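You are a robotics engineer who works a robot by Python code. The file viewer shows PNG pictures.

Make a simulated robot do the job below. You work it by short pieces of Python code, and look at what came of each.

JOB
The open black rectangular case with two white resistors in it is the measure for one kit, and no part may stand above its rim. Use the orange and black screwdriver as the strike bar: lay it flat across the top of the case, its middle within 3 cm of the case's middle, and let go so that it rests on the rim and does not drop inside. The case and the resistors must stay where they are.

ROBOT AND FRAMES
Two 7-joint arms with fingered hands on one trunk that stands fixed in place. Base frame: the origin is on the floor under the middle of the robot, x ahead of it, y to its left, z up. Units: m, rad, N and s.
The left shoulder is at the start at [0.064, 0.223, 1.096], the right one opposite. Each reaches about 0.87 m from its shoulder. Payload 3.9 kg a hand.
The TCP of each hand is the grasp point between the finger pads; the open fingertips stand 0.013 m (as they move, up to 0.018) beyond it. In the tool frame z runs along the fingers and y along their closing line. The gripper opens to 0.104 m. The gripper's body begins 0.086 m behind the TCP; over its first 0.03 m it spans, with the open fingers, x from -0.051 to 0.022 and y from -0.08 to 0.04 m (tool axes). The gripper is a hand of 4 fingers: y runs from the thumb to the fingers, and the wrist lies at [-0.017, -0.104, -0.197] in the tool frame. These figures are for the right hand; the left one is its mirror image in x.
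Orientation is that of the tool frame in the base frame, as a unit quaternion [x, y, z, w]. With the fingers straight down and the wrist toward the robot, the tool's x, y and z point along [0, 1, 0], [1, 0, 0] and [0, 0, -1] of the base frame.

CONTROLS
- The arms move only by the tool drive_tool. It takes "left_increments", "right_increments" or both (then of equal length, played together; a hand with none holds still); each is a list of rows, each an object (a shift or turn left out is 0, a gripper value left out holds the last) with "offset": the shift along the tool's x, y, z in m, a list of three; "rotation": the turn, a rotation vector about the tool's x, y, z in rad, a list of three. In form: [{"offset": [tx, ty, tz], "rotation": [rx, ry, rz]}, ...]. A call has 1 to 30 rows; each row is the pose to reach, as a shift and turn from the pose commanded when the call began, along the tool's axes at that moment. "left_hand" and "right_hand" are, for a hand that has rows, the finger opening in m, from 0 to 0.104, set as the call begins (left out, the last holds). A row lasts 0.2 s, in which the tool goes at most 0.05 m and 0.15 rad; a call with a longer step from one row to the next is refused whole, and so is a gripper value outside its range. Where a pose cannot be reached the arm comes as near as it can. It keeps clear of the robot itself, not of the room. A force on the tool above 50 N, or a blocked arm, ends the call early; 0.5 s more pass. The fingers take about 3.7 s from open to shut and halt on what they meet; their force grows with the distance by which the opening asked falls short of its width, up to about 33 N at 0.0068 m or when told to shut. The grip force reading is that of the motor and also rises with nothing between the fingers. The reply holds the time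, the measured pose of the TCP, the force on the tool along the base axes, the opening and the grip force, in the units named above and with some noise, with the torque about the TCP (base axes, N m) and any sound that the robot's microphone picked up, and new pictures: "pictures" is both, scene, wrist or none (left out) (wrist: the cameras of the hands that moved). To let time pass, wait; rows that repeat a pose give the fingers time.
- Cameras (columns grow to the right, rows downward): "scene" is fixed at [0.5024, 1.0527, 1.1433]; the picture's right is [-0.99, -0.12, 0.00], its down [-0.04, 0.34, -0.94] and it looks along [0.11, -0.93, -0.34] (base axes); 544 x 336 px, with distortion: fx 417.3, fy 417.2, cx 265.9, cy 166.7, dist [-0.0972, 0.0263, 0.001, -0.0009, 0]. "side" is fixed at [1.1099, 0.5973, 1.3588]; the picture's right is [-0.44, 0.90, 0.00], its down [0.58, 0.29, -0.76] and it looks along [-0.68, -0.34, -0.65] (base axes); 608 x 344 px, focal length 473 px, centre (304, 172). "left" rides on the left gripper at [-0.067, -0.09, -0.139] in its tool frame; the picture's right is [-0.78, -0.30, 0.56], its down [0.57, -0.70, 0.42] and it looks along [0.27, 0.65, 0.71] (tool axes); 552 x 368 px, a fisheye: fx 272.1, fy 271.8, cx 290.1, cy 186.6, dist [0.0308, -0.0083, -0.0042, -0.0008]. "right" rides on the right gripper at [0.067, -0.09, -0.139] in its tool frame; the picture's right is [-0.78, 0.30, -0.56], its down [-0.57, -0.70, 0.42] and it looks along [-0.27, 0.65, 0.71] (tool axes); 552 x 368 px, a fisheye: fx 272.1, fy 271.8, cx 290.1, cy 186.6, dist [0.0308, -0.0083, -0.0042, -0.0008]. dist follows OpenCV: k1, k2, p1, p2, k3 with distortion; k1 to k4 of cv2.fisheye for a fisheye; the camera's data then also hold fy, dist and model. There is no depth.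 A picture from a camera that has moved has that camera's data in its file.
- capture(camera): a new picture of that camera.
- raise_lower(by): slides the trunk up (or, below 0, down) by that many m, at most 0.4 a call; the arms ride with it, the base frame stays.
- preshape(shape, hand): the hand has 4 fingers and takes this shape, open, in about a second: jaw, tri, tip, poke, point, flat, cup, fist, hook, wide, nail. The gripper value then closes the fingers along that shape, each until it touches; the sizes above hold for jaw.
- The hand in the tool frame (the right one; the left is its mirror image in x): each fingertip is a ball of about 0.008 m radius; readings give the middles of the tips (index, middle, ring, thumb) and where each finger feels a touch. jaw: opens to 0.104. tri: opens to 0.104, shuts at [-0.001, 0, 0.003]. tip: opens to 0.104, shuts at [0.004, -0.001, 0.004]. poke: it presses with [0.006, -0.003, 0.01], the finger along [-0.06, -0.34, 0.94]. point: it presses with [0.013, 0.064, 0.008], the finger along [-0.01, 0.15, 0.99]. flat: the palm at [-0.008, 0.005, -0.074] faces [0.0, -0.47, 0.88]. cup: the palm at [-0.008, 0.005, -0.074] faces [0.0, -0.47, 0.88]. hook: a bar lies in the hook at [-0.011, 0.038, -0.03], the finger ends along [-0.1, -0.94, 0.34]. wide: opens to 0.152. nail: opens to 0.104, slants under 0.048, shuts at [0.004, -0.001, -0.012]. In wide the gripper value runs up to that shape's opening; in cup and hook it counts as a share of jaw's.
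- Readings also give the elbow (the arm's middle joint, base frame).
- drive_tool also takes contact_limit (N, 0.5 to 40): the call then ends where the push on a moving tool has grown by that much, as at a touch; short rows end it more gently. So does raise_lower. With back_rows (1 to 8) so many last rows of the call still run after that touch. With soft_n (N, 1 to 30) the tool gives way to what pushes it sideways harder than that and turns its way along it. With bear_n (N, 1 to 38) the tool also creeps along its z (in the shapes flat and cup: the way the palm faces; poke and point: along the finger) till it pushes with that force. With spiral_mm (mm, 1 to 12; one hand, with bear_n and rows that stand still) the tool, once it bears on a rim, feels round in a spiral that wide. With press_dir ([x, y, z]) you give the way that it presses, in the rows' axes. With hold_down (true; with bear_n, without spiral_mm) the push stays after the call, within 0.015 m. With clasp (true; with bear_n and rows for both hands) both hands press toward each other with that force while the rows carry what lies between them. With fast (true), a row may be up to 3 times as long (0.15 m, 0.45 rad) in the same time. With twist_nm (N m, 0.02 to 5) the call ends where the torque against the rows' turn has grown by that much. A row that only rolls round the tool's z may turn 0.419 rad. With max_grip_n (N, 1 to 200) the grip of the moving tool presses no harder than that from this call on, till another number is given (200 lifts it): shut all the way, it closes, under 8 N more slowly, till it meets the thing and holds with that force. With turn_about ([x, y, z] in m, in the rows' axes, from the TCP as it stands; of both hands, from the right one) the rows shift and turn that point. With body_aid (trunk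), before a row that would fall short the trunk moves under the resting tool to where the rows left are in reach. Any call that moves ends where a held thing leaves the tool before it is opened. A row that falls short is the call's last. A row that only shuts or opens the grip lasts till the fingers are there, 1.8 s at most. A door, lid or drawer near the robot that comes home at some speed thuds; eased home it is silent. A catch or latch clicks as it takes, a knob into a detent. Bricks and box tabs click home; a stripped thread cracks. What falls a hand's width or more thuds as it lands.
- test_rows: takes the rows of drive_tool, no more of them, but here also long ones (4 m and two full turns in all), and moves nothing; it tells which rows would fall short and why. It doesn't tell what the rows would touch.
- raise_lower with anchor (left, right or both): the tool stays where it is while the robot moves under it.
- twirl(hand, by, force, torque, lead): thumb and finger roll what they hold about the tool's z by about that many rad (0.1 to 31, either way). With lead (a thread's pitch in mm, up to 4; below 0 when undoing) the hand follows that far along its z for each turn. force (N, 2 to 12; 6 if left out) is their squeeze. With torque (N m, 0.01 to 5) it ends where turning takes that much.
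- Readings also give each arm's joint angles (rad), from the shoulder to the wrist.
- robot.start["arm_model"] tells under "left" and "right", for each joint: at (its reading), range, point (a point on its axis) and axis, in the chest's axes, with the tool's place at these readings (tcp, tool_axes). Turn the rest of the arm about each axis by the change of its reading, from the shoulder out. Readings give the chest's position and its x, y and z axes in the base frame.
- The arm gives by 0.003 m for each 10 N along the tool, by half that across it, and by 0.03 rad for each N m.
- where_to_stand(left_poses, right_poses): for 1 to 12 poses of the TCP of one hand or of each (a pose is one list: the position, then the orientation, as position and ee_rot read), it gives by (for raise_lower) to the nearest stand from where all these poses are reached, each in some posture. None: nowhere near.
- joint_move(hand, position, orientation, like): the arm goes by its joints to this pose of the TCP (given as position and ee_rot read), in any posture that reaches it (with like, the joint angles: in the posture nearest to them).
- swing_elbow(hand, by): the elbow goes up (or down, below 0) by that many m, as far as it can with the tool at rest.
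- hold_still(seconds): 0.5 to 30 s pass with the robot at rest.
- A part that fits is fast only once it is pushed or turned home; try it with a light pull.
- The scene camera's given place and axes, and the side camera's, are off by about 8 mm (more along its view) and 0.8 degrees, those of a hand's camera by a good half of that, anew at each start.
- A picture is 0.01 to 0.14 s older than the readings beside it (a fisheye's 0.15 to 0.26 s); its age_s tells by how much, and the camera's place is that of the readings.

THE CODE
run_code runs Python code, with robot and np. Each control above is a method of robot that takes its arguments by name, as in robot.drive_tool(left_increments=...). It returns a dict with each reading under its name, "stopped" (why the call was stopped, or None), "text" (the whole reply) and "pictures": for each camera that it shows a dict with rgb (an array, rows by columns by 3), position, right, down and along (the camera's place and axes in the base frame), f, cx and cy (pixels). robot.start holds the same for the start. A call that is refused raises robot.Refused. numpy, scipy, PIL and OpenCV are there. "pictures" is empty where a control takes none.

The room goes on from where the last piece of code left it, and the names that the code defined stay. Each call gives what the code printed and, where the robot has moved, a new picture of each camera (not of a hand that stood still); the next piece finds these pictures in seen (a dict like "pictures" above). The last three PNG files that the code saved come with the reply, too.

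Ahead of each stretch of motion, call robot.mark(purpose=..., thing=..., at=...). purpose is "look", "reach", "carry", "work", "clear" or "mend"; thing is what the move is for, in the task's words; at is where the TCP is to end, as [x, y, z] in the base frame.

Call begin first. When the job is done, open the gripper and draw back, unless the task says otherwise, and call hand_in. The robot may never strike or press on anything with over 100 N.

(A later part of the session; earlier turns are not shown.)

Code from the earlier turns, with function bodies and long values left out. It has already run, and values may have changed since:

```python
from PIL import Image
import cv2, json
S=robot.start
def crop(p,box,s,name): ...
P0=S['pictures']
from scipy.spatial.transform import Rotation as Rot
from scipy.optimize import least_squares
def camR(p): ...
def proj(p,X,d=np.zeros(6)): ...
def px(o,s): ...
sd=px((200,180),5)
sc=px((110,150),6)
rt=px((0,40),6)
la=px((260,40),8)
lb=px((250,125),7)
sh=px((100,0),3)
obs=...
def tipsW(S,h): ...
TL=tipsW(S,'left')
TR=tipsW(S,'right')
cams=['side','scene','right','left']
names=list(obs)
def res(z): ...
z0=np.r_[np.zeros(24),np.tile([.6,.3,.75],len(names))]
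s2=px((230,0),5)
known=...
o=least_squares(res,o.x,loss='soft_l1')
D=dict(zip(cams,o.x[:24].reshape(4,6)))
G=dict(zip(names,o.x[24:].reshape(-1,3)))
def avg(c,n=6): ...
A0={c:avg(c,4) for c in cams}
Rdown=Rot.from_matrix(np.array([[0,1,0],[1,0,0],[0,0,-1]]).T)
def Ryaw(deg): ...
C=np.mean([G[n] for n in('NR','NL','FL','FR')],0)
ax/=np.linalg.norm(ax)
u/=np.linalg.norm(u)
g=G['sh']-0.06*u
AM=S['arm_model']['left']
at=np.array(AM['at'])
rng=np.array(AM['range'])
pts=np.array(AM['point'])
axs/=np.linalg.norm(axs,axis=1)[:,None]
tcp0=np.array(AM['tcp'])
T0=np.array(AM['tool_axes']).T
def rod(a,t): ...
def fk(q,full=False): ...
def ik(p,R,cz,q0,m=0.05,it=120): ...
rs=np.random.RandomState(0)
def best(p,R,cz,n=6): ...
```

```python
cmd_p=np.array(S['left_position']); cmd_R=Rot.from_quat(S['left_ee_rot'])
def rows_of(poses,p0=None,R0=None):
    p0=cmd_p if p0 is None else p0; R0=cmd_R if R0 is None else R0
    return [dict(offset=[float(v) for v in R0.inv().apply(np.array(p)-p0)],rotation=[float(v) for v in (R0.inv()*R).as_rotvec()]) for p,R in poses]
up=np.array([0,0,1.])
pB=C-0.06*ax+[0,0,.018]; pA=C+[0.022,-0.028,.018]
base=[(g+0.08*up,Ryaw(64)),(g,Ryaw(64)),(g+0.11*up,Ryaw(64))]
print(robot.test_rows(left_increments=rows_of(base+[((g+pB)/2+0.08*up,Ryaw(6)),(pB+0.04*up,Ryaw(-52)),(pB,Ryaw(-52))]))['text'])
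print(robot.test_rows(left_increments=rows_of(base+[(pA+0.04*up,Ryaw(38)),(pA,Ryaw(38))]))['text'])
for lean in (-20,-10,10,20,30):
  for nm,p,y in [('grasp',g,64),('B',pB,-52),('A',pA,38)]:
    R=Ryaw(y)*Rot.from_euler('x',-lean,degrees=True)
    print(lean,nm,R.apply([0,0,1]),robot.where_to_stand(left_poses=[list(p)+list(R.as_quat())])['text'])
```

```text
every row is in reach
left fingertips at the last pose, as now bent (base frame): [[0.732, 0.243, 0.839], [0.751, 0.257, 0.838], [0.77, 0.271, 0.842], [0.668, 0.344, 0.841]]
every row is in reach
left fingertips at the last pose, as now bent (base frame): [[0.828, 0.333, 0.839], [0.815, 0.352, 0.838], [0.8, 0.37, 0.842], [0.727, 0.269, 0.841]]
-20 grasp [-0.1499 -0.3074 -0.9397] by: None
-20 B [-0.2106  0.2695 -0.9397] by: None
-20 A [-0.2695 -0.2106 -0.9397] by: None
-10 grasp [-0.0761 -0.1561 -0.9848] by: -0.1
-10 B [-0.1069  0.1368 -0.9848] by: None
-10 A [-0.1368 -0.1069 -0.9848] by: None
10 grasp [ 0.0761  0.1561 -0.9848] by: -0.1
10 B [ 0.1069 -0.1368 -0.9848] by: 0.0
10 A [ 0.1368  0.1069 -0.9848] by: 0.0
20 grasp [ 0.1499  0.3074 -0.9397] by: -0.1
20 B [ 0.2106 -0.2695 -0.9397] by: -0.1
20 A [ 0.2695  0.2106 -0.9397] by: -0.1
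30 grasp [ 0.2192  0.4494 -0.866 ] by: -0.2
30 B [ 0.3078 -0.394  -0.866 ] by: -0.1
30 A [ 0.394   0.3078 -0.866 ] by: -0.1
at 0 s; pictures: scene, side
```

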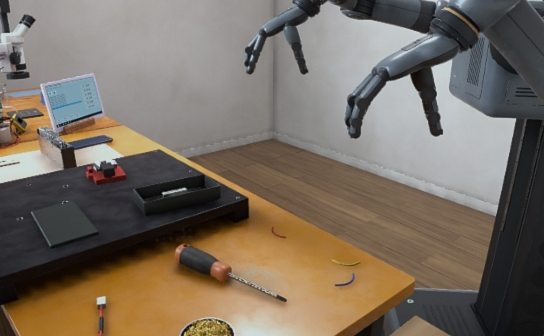

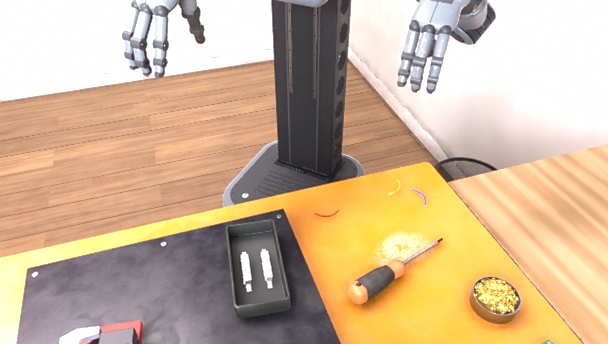

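```python
from scipy.spatial.transform import Slerp
from scipy.ndimage import map_coordinates
def dense(p0,R0,poses,n=12):
    out=[]
    for p,R in poses:
        sl=Slerp([0,1],Rot.concatenate([R0,R]))
        for t in np.linspace(0,1,n+1)[1:]: out.append((p0+(p-p0)*t,sl(t)))
        p0,R0=p,R
    return out
q=at.copy()
for i,(p,R) in enumerate(dense(cmd_p,cmd_R,base+[((g+pB)/2+0.08*up,Ryaw(6)),(pB+0.04*up,Ryaw(-52)),(pB,Ryaw(-52))])):
    q,e=ik(p,R,1.096,q)
    if i%4==3: print(i,q.round(2),round(e,4),(fk(q,True)[2][3]+[0,0,1.096]).round(3))
# rectified views of screwdriver (plane through axis, facing the camera)
def rect(p,d,o,u,s0=-.12,s1=.11,w=.025,k=6000):
    v=o-0.05*u-np.array(p['position']); n=np.cross(u,v); n/=np.linalg.norm(n)
    ss=np.arange(s0,s1,1/k); ww=np.arange(-w,w,1/k)
    X=o+ss[None,:,None]*u+ww[:,None,None]*n
    uv=proj(p,X.reshape(-1,3),d).reshape(len(ww),len(ss),2).astype(np.float32)
    im=cv2.remap(p['rgb'].astype(np.uint8),uv[...,0],uv[...,1],cv2.INTER_CUBIC)
    for s in np.arange(s0,s1,.01):
        x=int(round((s-s0)*k)); cv2.line(im,(x,0),(x,im.shape[0] if abs(s)<1e-6 else 12),(0,255,255),1)
    for t in (-.015,0,.015):
        y=int(round((t+w)*k)); im[y,::6]=(0,255,0)
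    return im
Image.fromarray(np.vstack([rect(A0[c],D[c],G['sh'],u) for c in cams])).save('a.png')
```

```text
3 [-0.12  1.04  0.37  2.23  0.82 -1.57  0.68] 0.0 [0.071 0.479 0.958]
7 [ 0.27  1.07 -0.11  1.87  0.57 -1.57  1.07] 0.0 [0.16 0.47 0.97]
11 [ 0.7   0.86 -0.44  1.27  0.38 -1.56  1.32] 0.0 [0.267 0.409 0.977]
15 [ 0.68  0.84 -0.45  1.24  0.37 -1.51  1.34] 0.0 [0.264 0.407 0.968]
19 [ 0.66  0.82 -0.48  1.21  0.35 -1.46  1.36] 0.0001 [0.262 0.403 0.96 ]
23 [ 0.65  0.79 -0.5   1.16  0.33 -1.4   1.38] 0.0001 [0.26  0.398 0.953]
27 [ 0.67  0.83 -0.47  1.22  0.36 -1.48  1.35] 0.0001 [0.262 0.404 0.963]
31 [ 0.7   0.86 -0.44  1.26  0.38 -1.55  1.32] 0.0001 [0.266 0.409 0.974]
35 [ 0.74  0.88 -0.42  1.29  0.4  -1.61  1.29] 0.0001 [0.271 0.412 0.987]
39 [ 0.67  0.92 -0.39  1.43  0.5  -1.48  1.06] 0.0 [0.254 0.425 0.983]
43 [ 0.64  0.95 -0.37  1.51  0.63 -1.36  0.79] 0.0 [0.245 0.432 0.984]
47 [ 0.64  0.96 -0.36  1.52  0.82 -1.26  0.47] 0.0 [0.245 0.435 0.988]
51 [ 0.69  0.95 -0.37  1.47  1.03 -1.22  0.11] 0.0 [0.255 0.429 0.993]
55 [ 0.78  0.9  -0.38  1.36  1.23 -1.25 -0.27] 0.0 [0.276 0.415 1.001]
59 [ 0.92  0.82 -0.41  1.17  1.4  -1.36 -0.66] 0.0 [0.306 0.388 1.015]
63 [ 0.9   0.81 -0.42  1.16  1.39 -1.34 -0.67] 0.0 [0.305 0.387 1.01 ]
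67 [ 0.89  0.8  -0.42  1.15  1.39 -1.32 -0.68] 0.0 [0.304 0.386 1.005]
71 [ 0.87  0.79 -0.43  1.14  1.38 -1.3  -0.7 ] 0.0 [0.303 0.384 1.   ]
at 0 s; pictures: a.png
```

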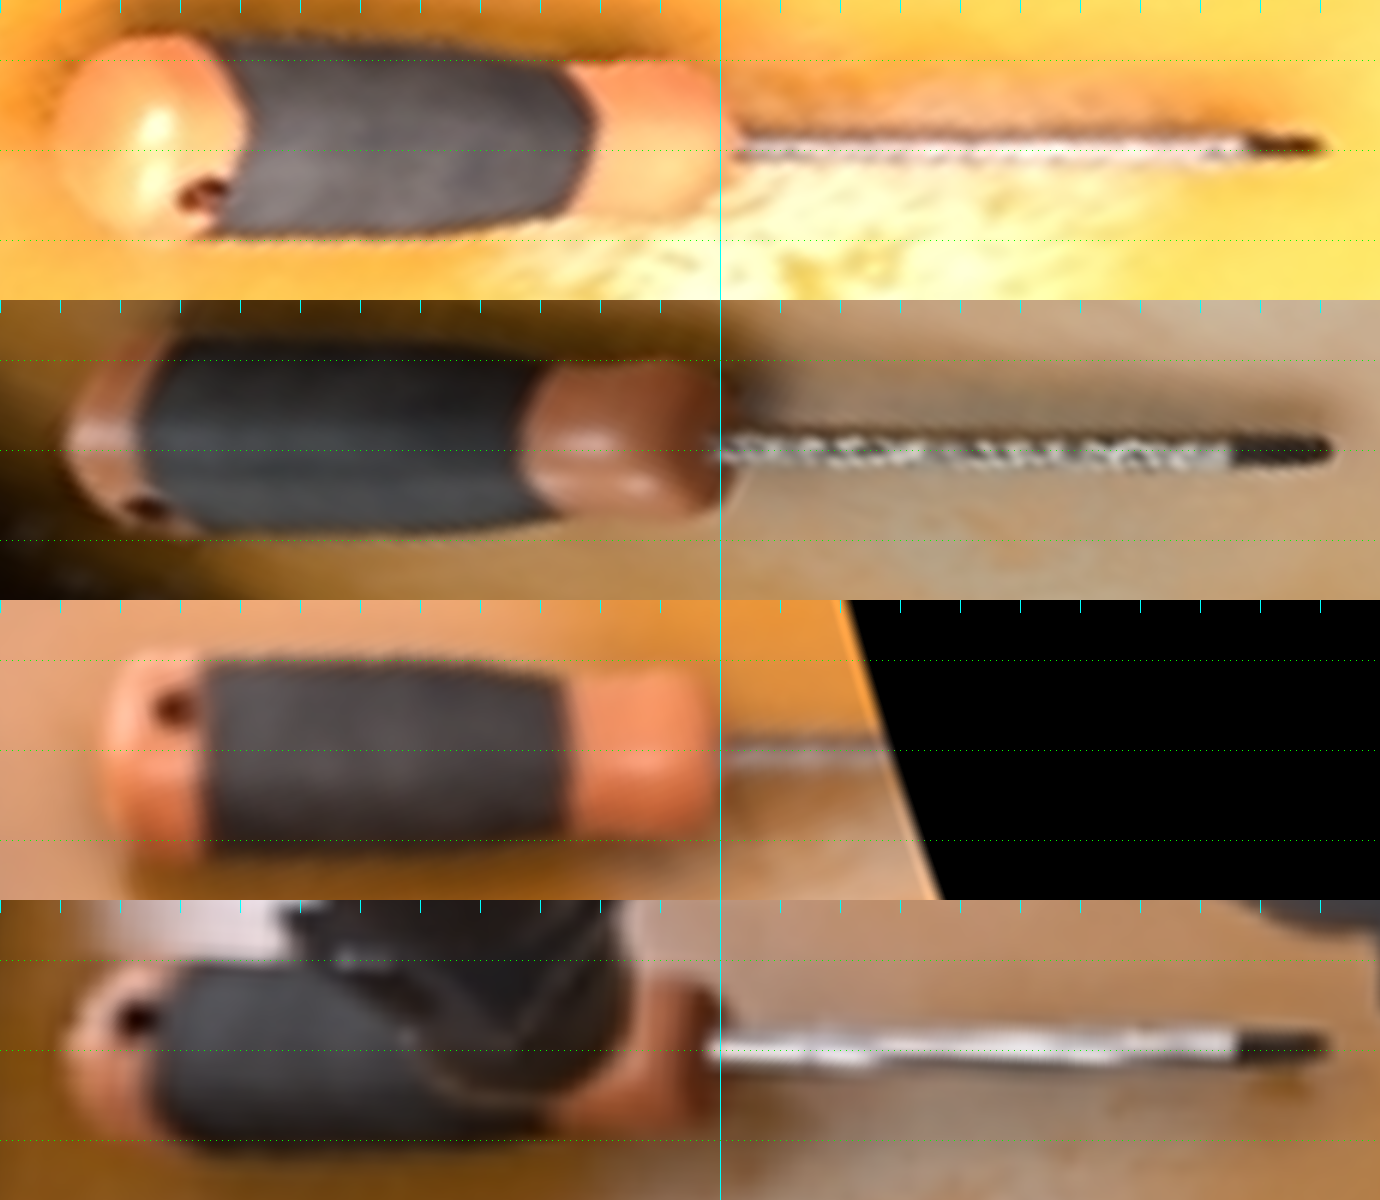

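```python
def frame(u):
    x=u/np.linalg.norm(u); y=np.cross(-up,x); y/=np.linalg.norm(y); z=np.cross(x,y)
    return Rot.from_matrix(np.array([x,y,z]).T)
def show(r):
    for k in ('stopped','clock','left_position','left_ee_rot','left_contact_force','left_wrist_torque','left_gripper_width','left_grasp_force','left_fingertips','left_joint angles'): print(k,r.get(k))
def go(poses,**kw):
    global cmd_p,cmd_R,last
    r=robot.drive_tool(left_increments=rows_of(poses),**kw); last=r
    if r['stopped']: cmd_p=np.array(r['left_position']); cmd_R=Rot.from_quat(r['left_ee_rot'])
    else: cmd_p,cmd_R=np.array(poses[-1][0]),poses[-1][1]
    print(r['text']); return r
def bez(P,t):
    P=[np.array(p,float) for p in P]
    while len(P)>1: P=[a+(b-a)*t for a,b in zip(P[:-1],P[1:])]
    return P[0]
def ease(n): t=np.linspace(0,1,n+1)[1:]; return t*t*(3-2*t)
def steps(poses):
    pp=[(cmd_p,cmd_R)]+poses
    return max(np.linalg.norm(a[0]-b[0]) for a,b in zip(pp[:-1],pp[1:])),max((a[1].inv()*b[1]).magnitude() for a,b in zip(pp[:-1],pp[1:]))
Rg=frame(u); g=G['sh']-0.063*u
print(Rg.as_matrix(),g)
pre=g+0.06*up
sl=Slerp([0,1],Rot.concatenate([cmd_R,Rg]))
poses=[(bez([cmd_p,pre+[-.03,0,.10],pre],t),sl(t)) for t in ease(14)]
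print(steps(poses)); t=robot.test_rows(left_increments=rows_of(poses))['text']; print(t)
assert 'every row' in t
robot.mark(purpose='reach',thing='orange and black screwdriver',at=[float(v) for v in g])
r=go(poses,left_hand=0.06)
```

```text
[[-0.8931  0.4442  0.0708]
 [ 0.4428  0.8959 -0.0351]
 [-0.079   0.     -0.9969]] [0.6731 0.4871 0.7692]
(np.float64(0.04073055407285565), 0.11828969079060778)
every row is in reach
left fingertips at the last pose, as now bent (base frame): [[0.711, 0.535, 0.827], [0.691, 0.546, 0.825], [0.669, 0.557, 0.827], [0.647, 0.434, 0.828]]
clock: 3.1
left_position: [0.6747, 0.4877, 0.8293]
left_ee_rot: [0.23, 0.972, -0.008, 0.038]
left_contact_force: [0.3, 0.8, 0.0]
left_wrist_torque: [0.0, 0.01, 0.0]
left_gripper_width: 0.0614
left_grasp_force: 0.0
left_shape: jaw
left_fingertips: [[-0.0093, 0.037, 0.0035], [0.0114, 0.0378, 0.004], [0.0327, 0.0385, 0.0003], [-0.0002, -0.0376, 0.0028]]
left_joint angles: [0.63, 0.82, -0.36, 1.292, 0.33, -1.478, 1.328]
left_elbow: [0.254, 0.4066, 0.9562]
right_position: [0.5807, 0.102, 1.0166]
right_ee_rot: [0.707, 0.707, 0.001, 0.0]
right_contact_force: [-0.2, -0.7, 0.3]
right_wrist_torque: [0.0, 0.02, -0.02]
right_gripper_width: 0.1036
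right_grasp_force: 0.1
right_shape: jaw
right_fingertips: [[0.0117, 0.059, 0.0033], [-0.0109, 0.0596, 0.004], [-0.0355, 0.0591, -0.0002], [-0.0007, -0.06, 0.0021]]
right_joint angles: [1.689, 0.529, -1.127, 1.363, -2.026, 1.524, -1.984]
right_elbow: [0.3757, -0.2402, 1.1709]
left joints allow a turn about the tool's z of: [1.92, -0.873]
trunk travel left (down, up): [-0.548, 0.392]
chest position: [0.0005, 0.0011, 1.0958]
chest axes: [[1.0, 0.0, -0.0003], [0.0, 1.0, -0.0001], [0.0003, 0.0001, 1.0]]
at 3 s; pictures: scene, left, side
```

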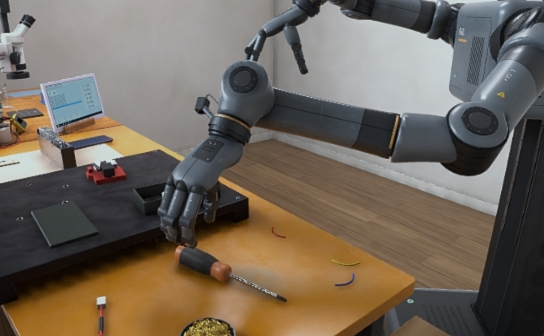

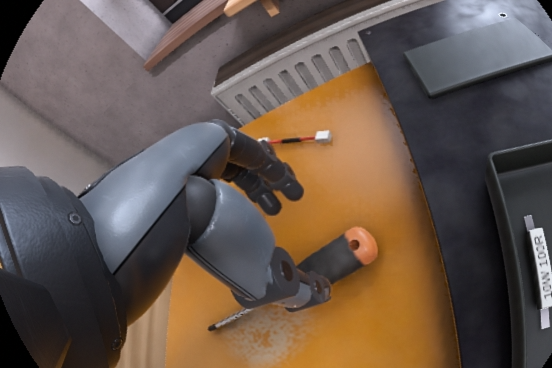

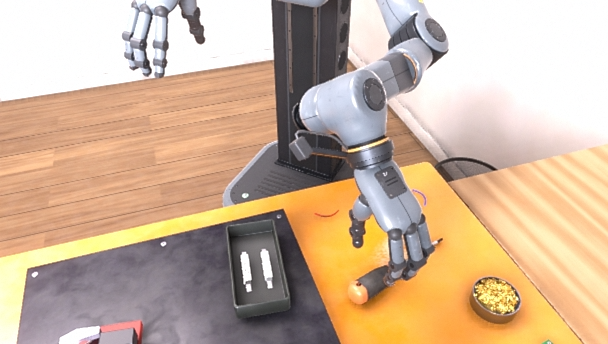

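```python
from PIL import ImageDraw
A1={c:avg(c,3) for c in ('side','scene','left')}
r1=robot.capture(camera='left'); print(r1['text'])
def over(p,d,X,box,s,name):
    im=Image.fromarray(p['rgb'].astype(np.uint8)).crop(box); im=im.resize((im.width*s,im.height*s),Image.BICUBIC)
    dr=ImageDraw.Draw(im)
    for a,b in proj(p,X,d):
        x=(a+.5-box[0])*s;y=(b+.5-box[1])*s; dr.ellipse([x-3,y-3,x+3,y+3],outline=(0,255,0))
    im.save(name)
rr=r1 if 'left_position' in r1 else r
T1=tipsW(rr,'left'); X=np.vstack([T1]+[G[n] for n in names])
over(A1['side'],D['side'],X,(330,200,460,315),9,'a.png')
over(A1['scene'],D['scene'],X,(150,190,295,310),9,'b.png')
over(A1['left'],D['left'],X,(195,130,552,345),4,'c.png')
```

```text
taken
at 3 s; pictures: a.png, b.png, c.png
```

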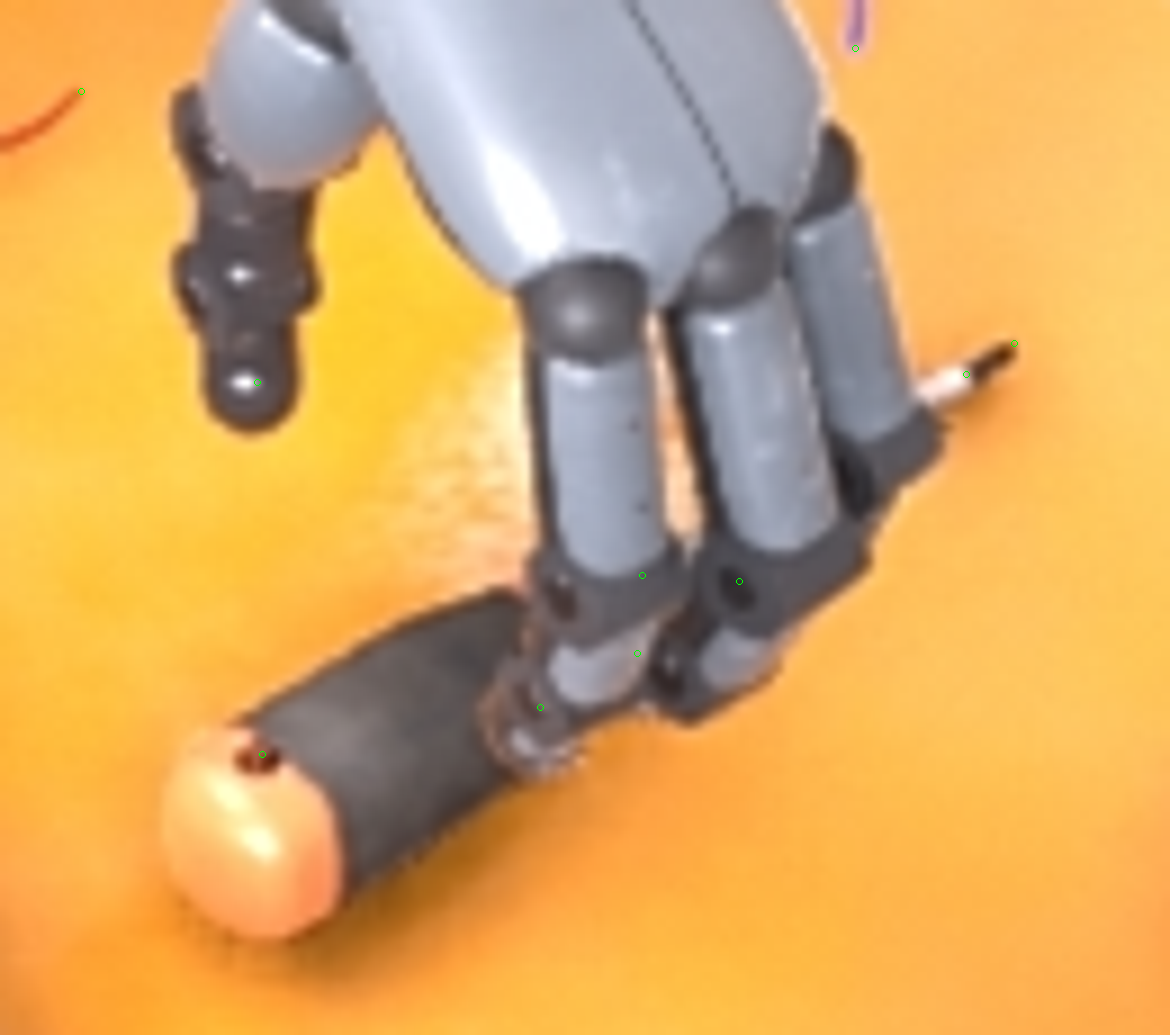

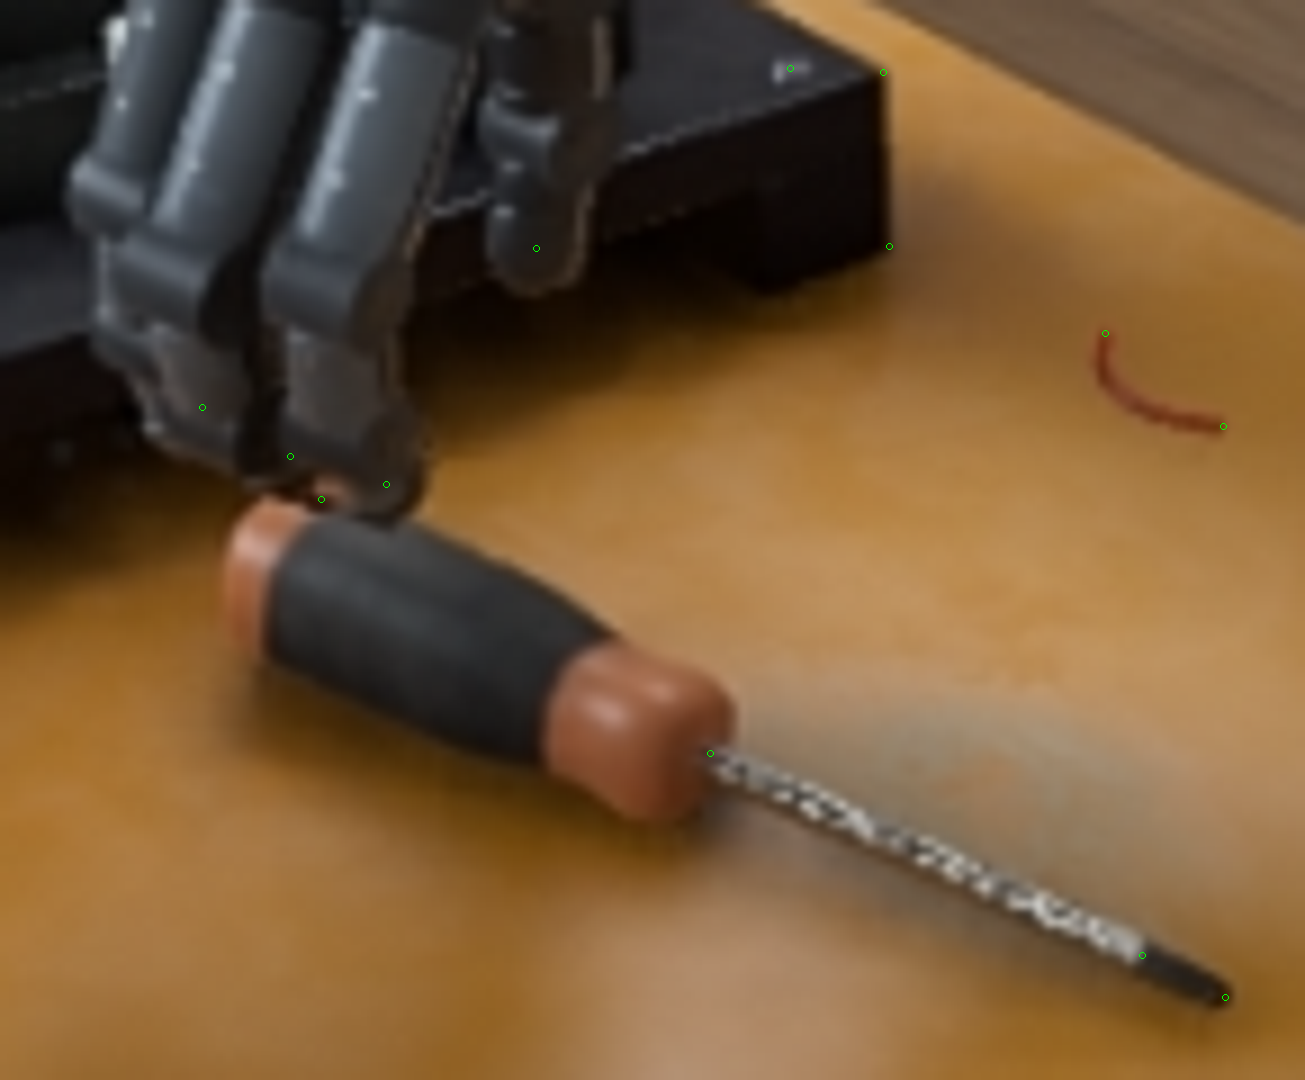

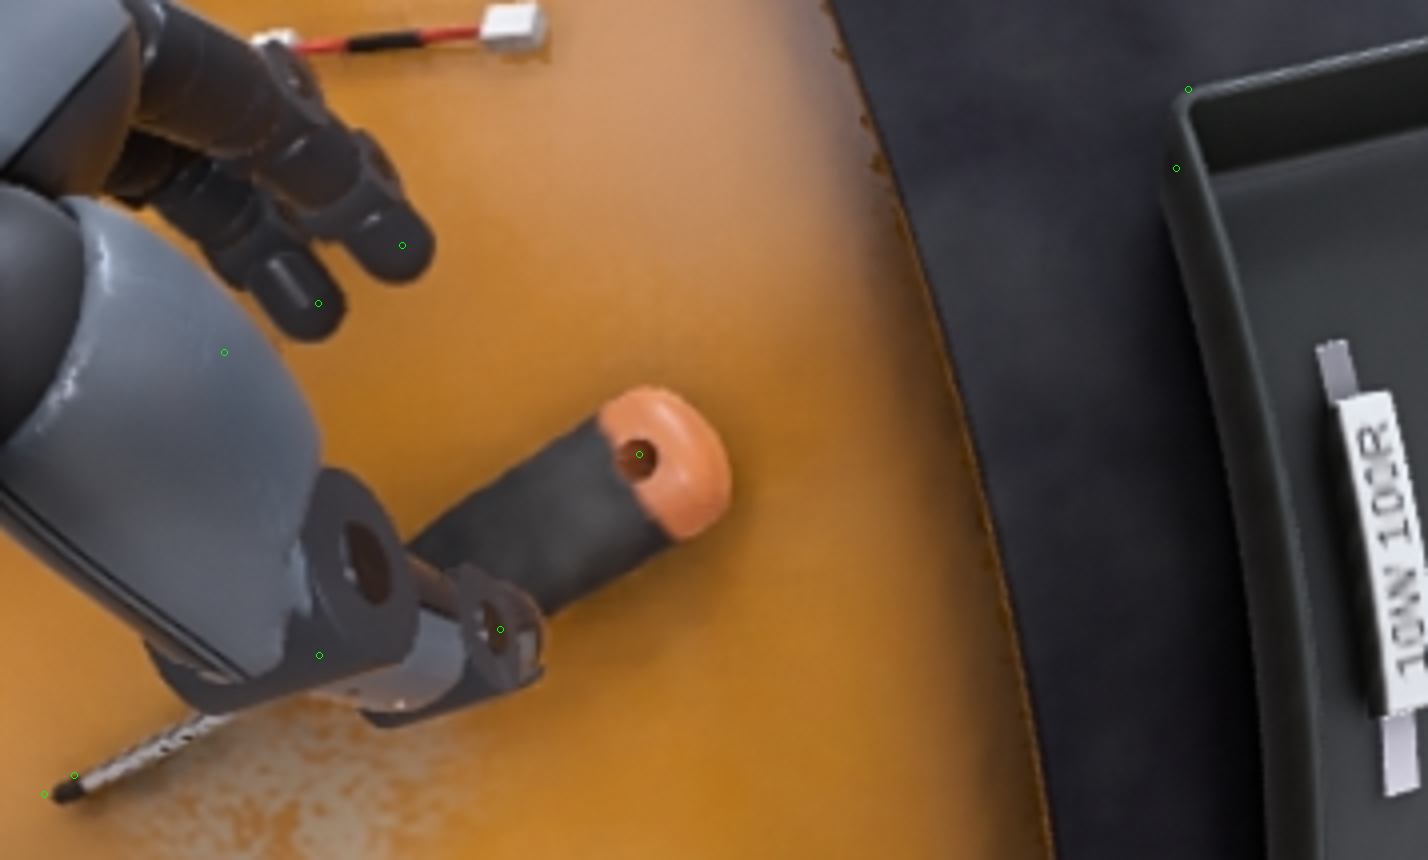

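```python
a1=px((330,200),9); b1=px((150,190),9); c1=px((195,130),4)
known+=[('side',T1[3],a1(250,386)),('scene',T1[3],b1(537,247))]
extra=[('hole',c1(636,459)),('tip',c1(52,798)),('tipb',c1(82,783)),('FL',c1(1180,94))]
extraK=[(T1[0],c1(396,244)),(T1[1],c1(307,303))]
def res2(z):
    d=z[18:24]; g_=dict(zip(names,z[24:].reshape(-1,3))); r=list(res(z))
    for n,uv in extra: r+=list((proj(A1['left'],g_[n],d)[0]-uv)/0.9)
    for Xk,uv in extraK: r+=list((proj(A1['left'],Xk,d)[0]-uv)/1.2)
    return np.array(r)
o=least_squares(res2,o.x,loss='soft_l1')
D=dict(zip(cams,o.x[:24].reshape(4,6))); G=dict(zip(names,o.x[24:].reshape(-1,3)))
print(o.cost,np.abs(o.fun).max()); print(D)
for n in names: print(n,G[n])
u=G['tip']-G['sh']; u/=np.linalg.norm(u); g2=G['sh']-0.063*u; print(u,g2,g2-g)
assert np.linalg.norm(g2-g)<0.004
g=g2.copy(); g[2]=max(g[2],0.768); Rg=frame(u)
p0=cmd_p.copy()
r=go([(p0+(g-p0)*t,Rg) for t in ease(6)])
assert not r['stopped'] and np.linalg.norm(r['left_contact_force'])<3
r=go([(g,Rg)],left_hand=0.0,max_grip_n=12)
```

```text
25.083276194392297 2.2130933312740915
{'side': array([-0.0062, -0.0019,  0.0033,  0.0027, -0.0029,  0.001 ]), 'scene': array([ 0.0019,  0.0028,  0.0133, -0.0106,  0.0082,  0.0036]), 'right': array([-0.0014,  0.0027, -0.0005, -0.004 , -0.0051,  0.0004]), 'left': array([-0.0036,  0.0014, -0.0044, -0.0027, -0.0051, -0.0065])}
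NR [0.7163 0.2594 0.8224]
NL [0.6706 0.3158 0.8223]
FL [0.787  0.4065 0.8224]
FR [0.8314 0.3497 0.8225]
FLb [0.7874 0.4062 0.7977]
screw [0.6378 0.3072 0.7953]
pc [0.6181 0.3035 0.7937]
pcb [0.6173 0.3041 0.7514]
hole [0.6954 0.4722 0.782 ]
tip [0.5264 0.5588 0.7544]
tipb [0.5398 0.5526 0.7568]
sh [0.6166 0.5144 0.763 ]
r1 [0.5659 0.3385 0.7512]
r2 [0.5386 0.3742 0.7509]
b1 [0.4259 0.4777 0.7506]
b2 [0.4566 0.5103 0.7498]
[-0.8939  0.4401 -0.085 ] [0.6729 0.4867 0.7683] [-0.0002 -0.0004 -0.0009]
clock: 4.7
left_position: [0.6733, 0.4872, 0.7691]
left_ee_rot: [0.226, 0.973, -0.007, 0.042]
left_contact_force: [-0.4, -0.5, 0.0]
left_wrist_torque: [0.0, 0.01, 0.01]
left_gripper_width: 0.0614
left_grasp_force: 0.1
left_shape: jaw
left_fingertips: [[-0.0093, 0.037, 0.0035], [0.0114, 0.0378, 0.004], [0.0327, 0.0385, 0.0003], [-0.0002, -0.0376, 0.0028]]
left_joint angles: [0.581, 0.763, -0.396, 1.211, 0.272, -1.36, 1.384]
left_elbow: [0.2506, 0.3945, 0.936]
right_position: [0.5806, 0.1019, 1.0167]
right_ee_rot: [0.707, 0.707, 0.001, 0.0]
right_contact_force: [0.7, -0.1, 0.8]
right_wrist_torque: [0.01, 0.0, 0.01]
right_gripper_width: 0.1036
right_grasp_force: 0.0
right_shape: jaw
right_fingertips: [[0.0117, 0.059, 0.0033], [-0.0109, 0.0596, 0.004], [-0.0355, 0.0591, -0.0002], [-0.0007, -0.06, 0.0021]]
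right_joint angles: [1.689, 0.529, -1.127, 1.363, -2.026, 1.524, -1.984]
right_elbow: [0.3757, -0.2402, 1.1709]
left joints allow a turn about the tool's z of: [1.92, -0.873]
trunk travel left (down, up): [-0.548, 0.392]
chest position: [0.0004, 0.001, 1.0958]
chest axes: [[1.0, 0.0, -0.0002], [0.0, 1.0, -0.0001], [0.0002, 0.0001, 1.0]]
clock: 6.8
left_position: [0.6734, 0.4874, 0.7692]
left_ee_rot: [0.226, 0.973, -0.007, 0.042]
left_contact_force: [0.6, 0.2, 0.8]
left_mean force: [0.09, 0.16, 0.24]
left_wrist_torque: [0.03, -0.02, -0.04]
left_gripper_width: 0.0258
left_grasp_force: 12.2
left_shape: jaw
left_fingertips: [[-0.0079, 0.0183, 0.0038], [0.0106, 0.0197, 0.0045], [0.0315, 0.0175, 0.0009], [-0.0004, -0.0253, 0.003]]
left_touch: [[-0.0078, 0.0128, 0.0047], [0.011, 0.0147, 0.0047], [0.0302, 0.0117, 0.001], [0.0001, -0.019, 0.0031]]
left_joint angles: [0.581, 0.764, -0.396, 1.213, 0.272, -1.358, 1.384]
left_elbow: [0.247, 0.3972, 0.9386]
right_position: [0.5806, 0.102, 1.0167]
right_ee_rot: [0.707, 0.707, 0.001, 0.0]
right_contact_force: [0.2, 0.5, 0.9]
right_mean force: [0.12, 0.04, -0.02]
right_wrist_torque: [0.05, 0.0, -0.04]
right_gripper_width: 0.1036
right_grasp_force: 0.1
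right_shape: jaw
right_fingertips: [[0.0117, 0.059, 0.0033], [-0.0109, 0.0596, 0.004], [-0.0355, 0.0591, -0.0002], [-0.0007, -0.06, 0.0021]]
right_joint angles: [1.689, 0.529, -1.127, 1.363, -2.026, 1.524, -1.984]
right_elbow: [0.3757, -0.2402, 1.1709]
left joints allow a turn about the tool's z of: [1.92, -0.873]
trunk travel left (down, up): [-0.548, 0.392]
chest position: [0.0005, 0.0011, 1.0958]
chest axes: [[1.0, 0.0, -0.0003], [0.0, 1.0, -0.0002], [0.0003, 0.0002, 1.0]]
at 7 s; pictures: scene, left, side
```

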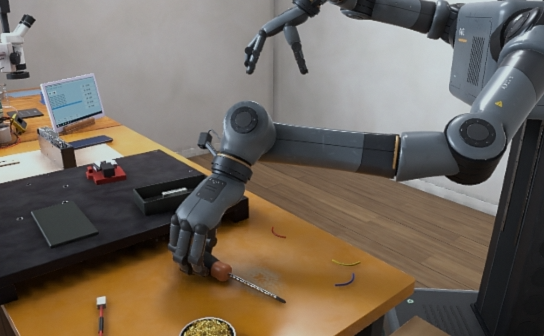

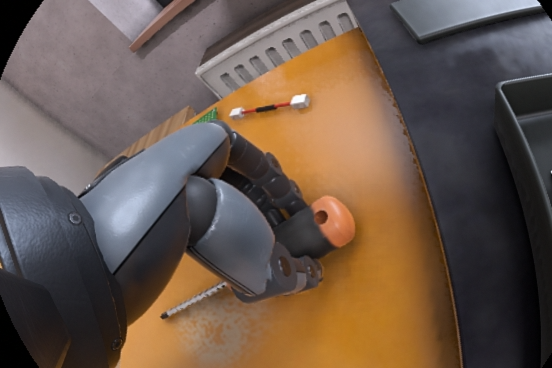

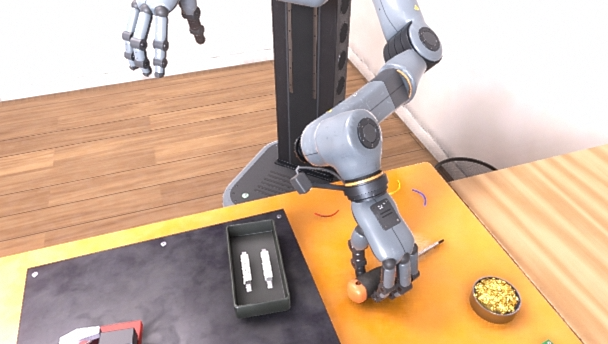

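```python
A2={c:avg(c,2) for c in ('side','scene','left')}; rG=r
C=np.mean([G[n] for n in('NR','NL','FL','FR')],0); ax=(G['FL']+G['FR']-G['NL']-G['NR']); ax[2]=0; ax/=np.linalg.norm(ax); lat=np.cross(up,ax)
tl=np.radians(5.2); uB=ax*np.cos(tl)-up*np.sin(tl); RB=frame(uB)
pB=C-0.053*ax+0.0148*up
hov=pB+0.028*up
sl=Slerp([0,1],Rot.concatenate([cmd_R,RB]))
n=24; tt=np.linspace(0,1,n+1)[1:]; sm=lambda t:(lambda a:a*a*(3-2*a))(np.clip(t,0,1))
poses=[(bez([cmd_p,cmd_p+0.13*up,hov+0.05*up,hov],sm(t)),sl(sm((t-0.18)/0.76))) for t in tt]
for p,R in poses[::2]: print(p,p+R.apply([.165,0,0]))
print(steps(poses)); t=robot.test_rows(left_increments=rows_of(poses+[(pB,RB)]))['text']; print(t)
assert 'every row' in t
robot.mark(purpose='carry',thing='orange and black screwdriver',at=[float(v) for v in pB])
r=go(poses)
```

```text
[0.6729 0.4867 0.7703] [0.5254 0.5593 0.7563]
[0.6731 0.4857 0.7845] [0.5256 0.5583 0.7704]
[0.6742 0.4802 0.8079] [0.5273 0.554  0.7938]
[0.6769 0.4663 0.8346] [0.539  0.5558 0.8205]
[0.6816 0.4425 0.8592] [0.5656 0.5591 0.8451]
[0.6878 0.4108 0.8779] [0.6091 0.5551 0.8636]
[0.6946 0.3761 0.8886] [0.6658 0.5379 0.8741]
[0.7009 0.3444 0.8911] [0.726  0.5068 0.8765]
[0.7055 0.3206 0.8872] [0.7782 0.468  0.8724]
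[0.7083 0.3067 0.8794] [0.8149 0.4317 0.8646]
[0.7094 0.3012 0.8713] [0.8345 0.4077 0.8563]
[0.7096 0.3002 0.866 ] [0.839  0.4014 0.851 ]
(np.float64(0.01887998359698953), 0.16597477530213642)
every row is in reach
left fingertips at the last pose, as now bent (base frame): [[0.715, 0.281, 0.834], [0.731, 0.291, 0.832], [0.745, 0.306, 0.833], [0.695, 0.32, 0.834]]
Traceback (most recent call last):
  File "code11", line 14, in <module>
    r=go(poses)
  File "code8", line 9, in go
    r=robot.drive_tool(left_increments=rows_of(poses),**kw); last=r
Refused: row 12 steps farther than a row can; nothing moved
at 7 s; pictures: scene, side
```

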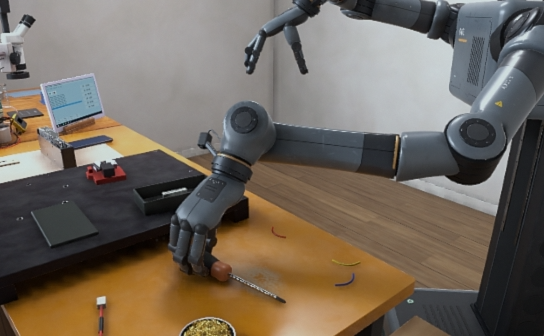

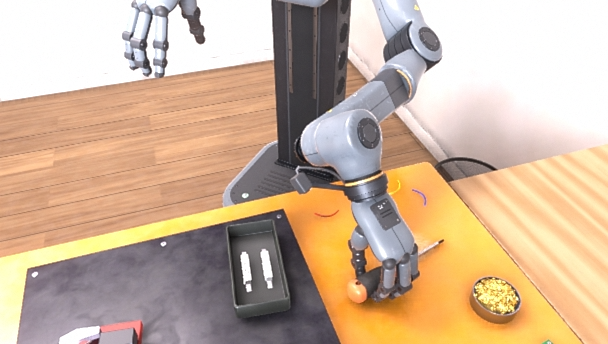

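```python
n=27; tt=np.linspace(0,1,n+1)[1:]
poses=[(bez([cmd_p,cmd_p+0.13*up,hov+0.05*up,hov],sm(t)),sl(sm((t-0.16)/0.80))) for t in tt]
print(steps(poses))
robot.mark(purpose='carry',thing='orange and black screwdriver',at=[float(v) for v in pB])
r=go(poses)
A3={c:avg(c,3) for c in cams}
Rh=Rot.from_quat(r['left_ee_rot']); ph=np.array(r['left_position'])
RG=Rot.from_quat(rG['left_ee_rot']); pG=np.array(rG['left_position'])
inh={n:RG.inv().apply(G[n]-pG) for n in ('hole','sh','tipb','tip')}; print(inh)
X=np.vstack([ph+Rh.apply(v) for v in inh.values()]+[G[n] for n in('NR','NL','FL','FR')])
over(A3['side'],D['side'],X,(190,180,320,320),8,'a.png')
over(A3['scene'],D['scene'],X,(110,130,250,225),9,'b.png')
over(A3['left'],D['left'],X,(130,170,400,368),5,'c.png')
```

```text
(np.float64(0.016798983300943406), 0.14002918651128685)
clock: 12.5
left_position: [0.7107, 0.3, 0.8646]
left_ee_rot: [0.945, 0.325, -0.043, 0.014]
left_contact_force: [0.0, -0.4, -1.1]
left_wrist_torque: [-0.03, 0.08, 0.0]
left_gripper_width: 0.0271
left_grasp_force: 11.5
left_shape: jaw
left_fingertips: [[-0.0079, 0.0183, 0.0038], [0.0116, 0.0189, 0.0035], [0.0311, 0.0168, 0.0005], [-0.0011, -0.0249, 0.0028]]
left_touch: [[-0.0086, 0.0131, 0.0045], [0.0108, 0.0134, 0.0039], [0.0306, 0.0111, 0.0009], [-0.0009, -0.0193, 0.0018]]
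left_joint angles: [0.99, 0.738, -0.377, 0.956, 1.395, -1.419, -0.738]
left_elbow: [0.3264, 0.3662, 1.0209]
right_position: [0.5808, 0.102, 1.0166]
right_ee_rot: [0.707, 0.707, 0.0, 0.0]
right_contact_force: [0.4, 0.1, 0.4]
right_wrist_torque: [0.01, 0.0, -0.01]
right_gripper_width: 0.1036
right_grasp_force: 0.2
right_shape: jaw
right_fingertips: [[0.0117, 0.059, 0.0033], [-0.0109, 0.0596, 0.004], [-0.0355, 0.0591, -0.0002], [-0.0007, -0.06, 0.0021]]
right_joint angles: [1.691, 0.529, -1.126, 1.363, -2.025, 1.524, -1.984]
right_elbow: [0.3764, -0.2395, 1.1747]
left joints allow a turn about the tool's z of: [0.175, -2.618]
trunk travel left (down, up): [-0.548, 0.392]
chest position: [0.0007, 0.0011, 1.0967]
chest axes: [[1.0, 0.0, -0.0004], [0.0, 1.0, -0.0002], [0.0004, 0.0002, 1.0]]
{'hole': array([-0.0274, -0.0039, -0.0106]), 'sh': array([ 0.0632, -0.0008,  0.0009]), 'tipb': array([ 0.1491, -0.0004, -0.0002]), 'tip': array([ 0.1641, -0.0007,  0.0009])}
at 13 s; pictures: scene, left, side, a.png, b.png, c.png
```

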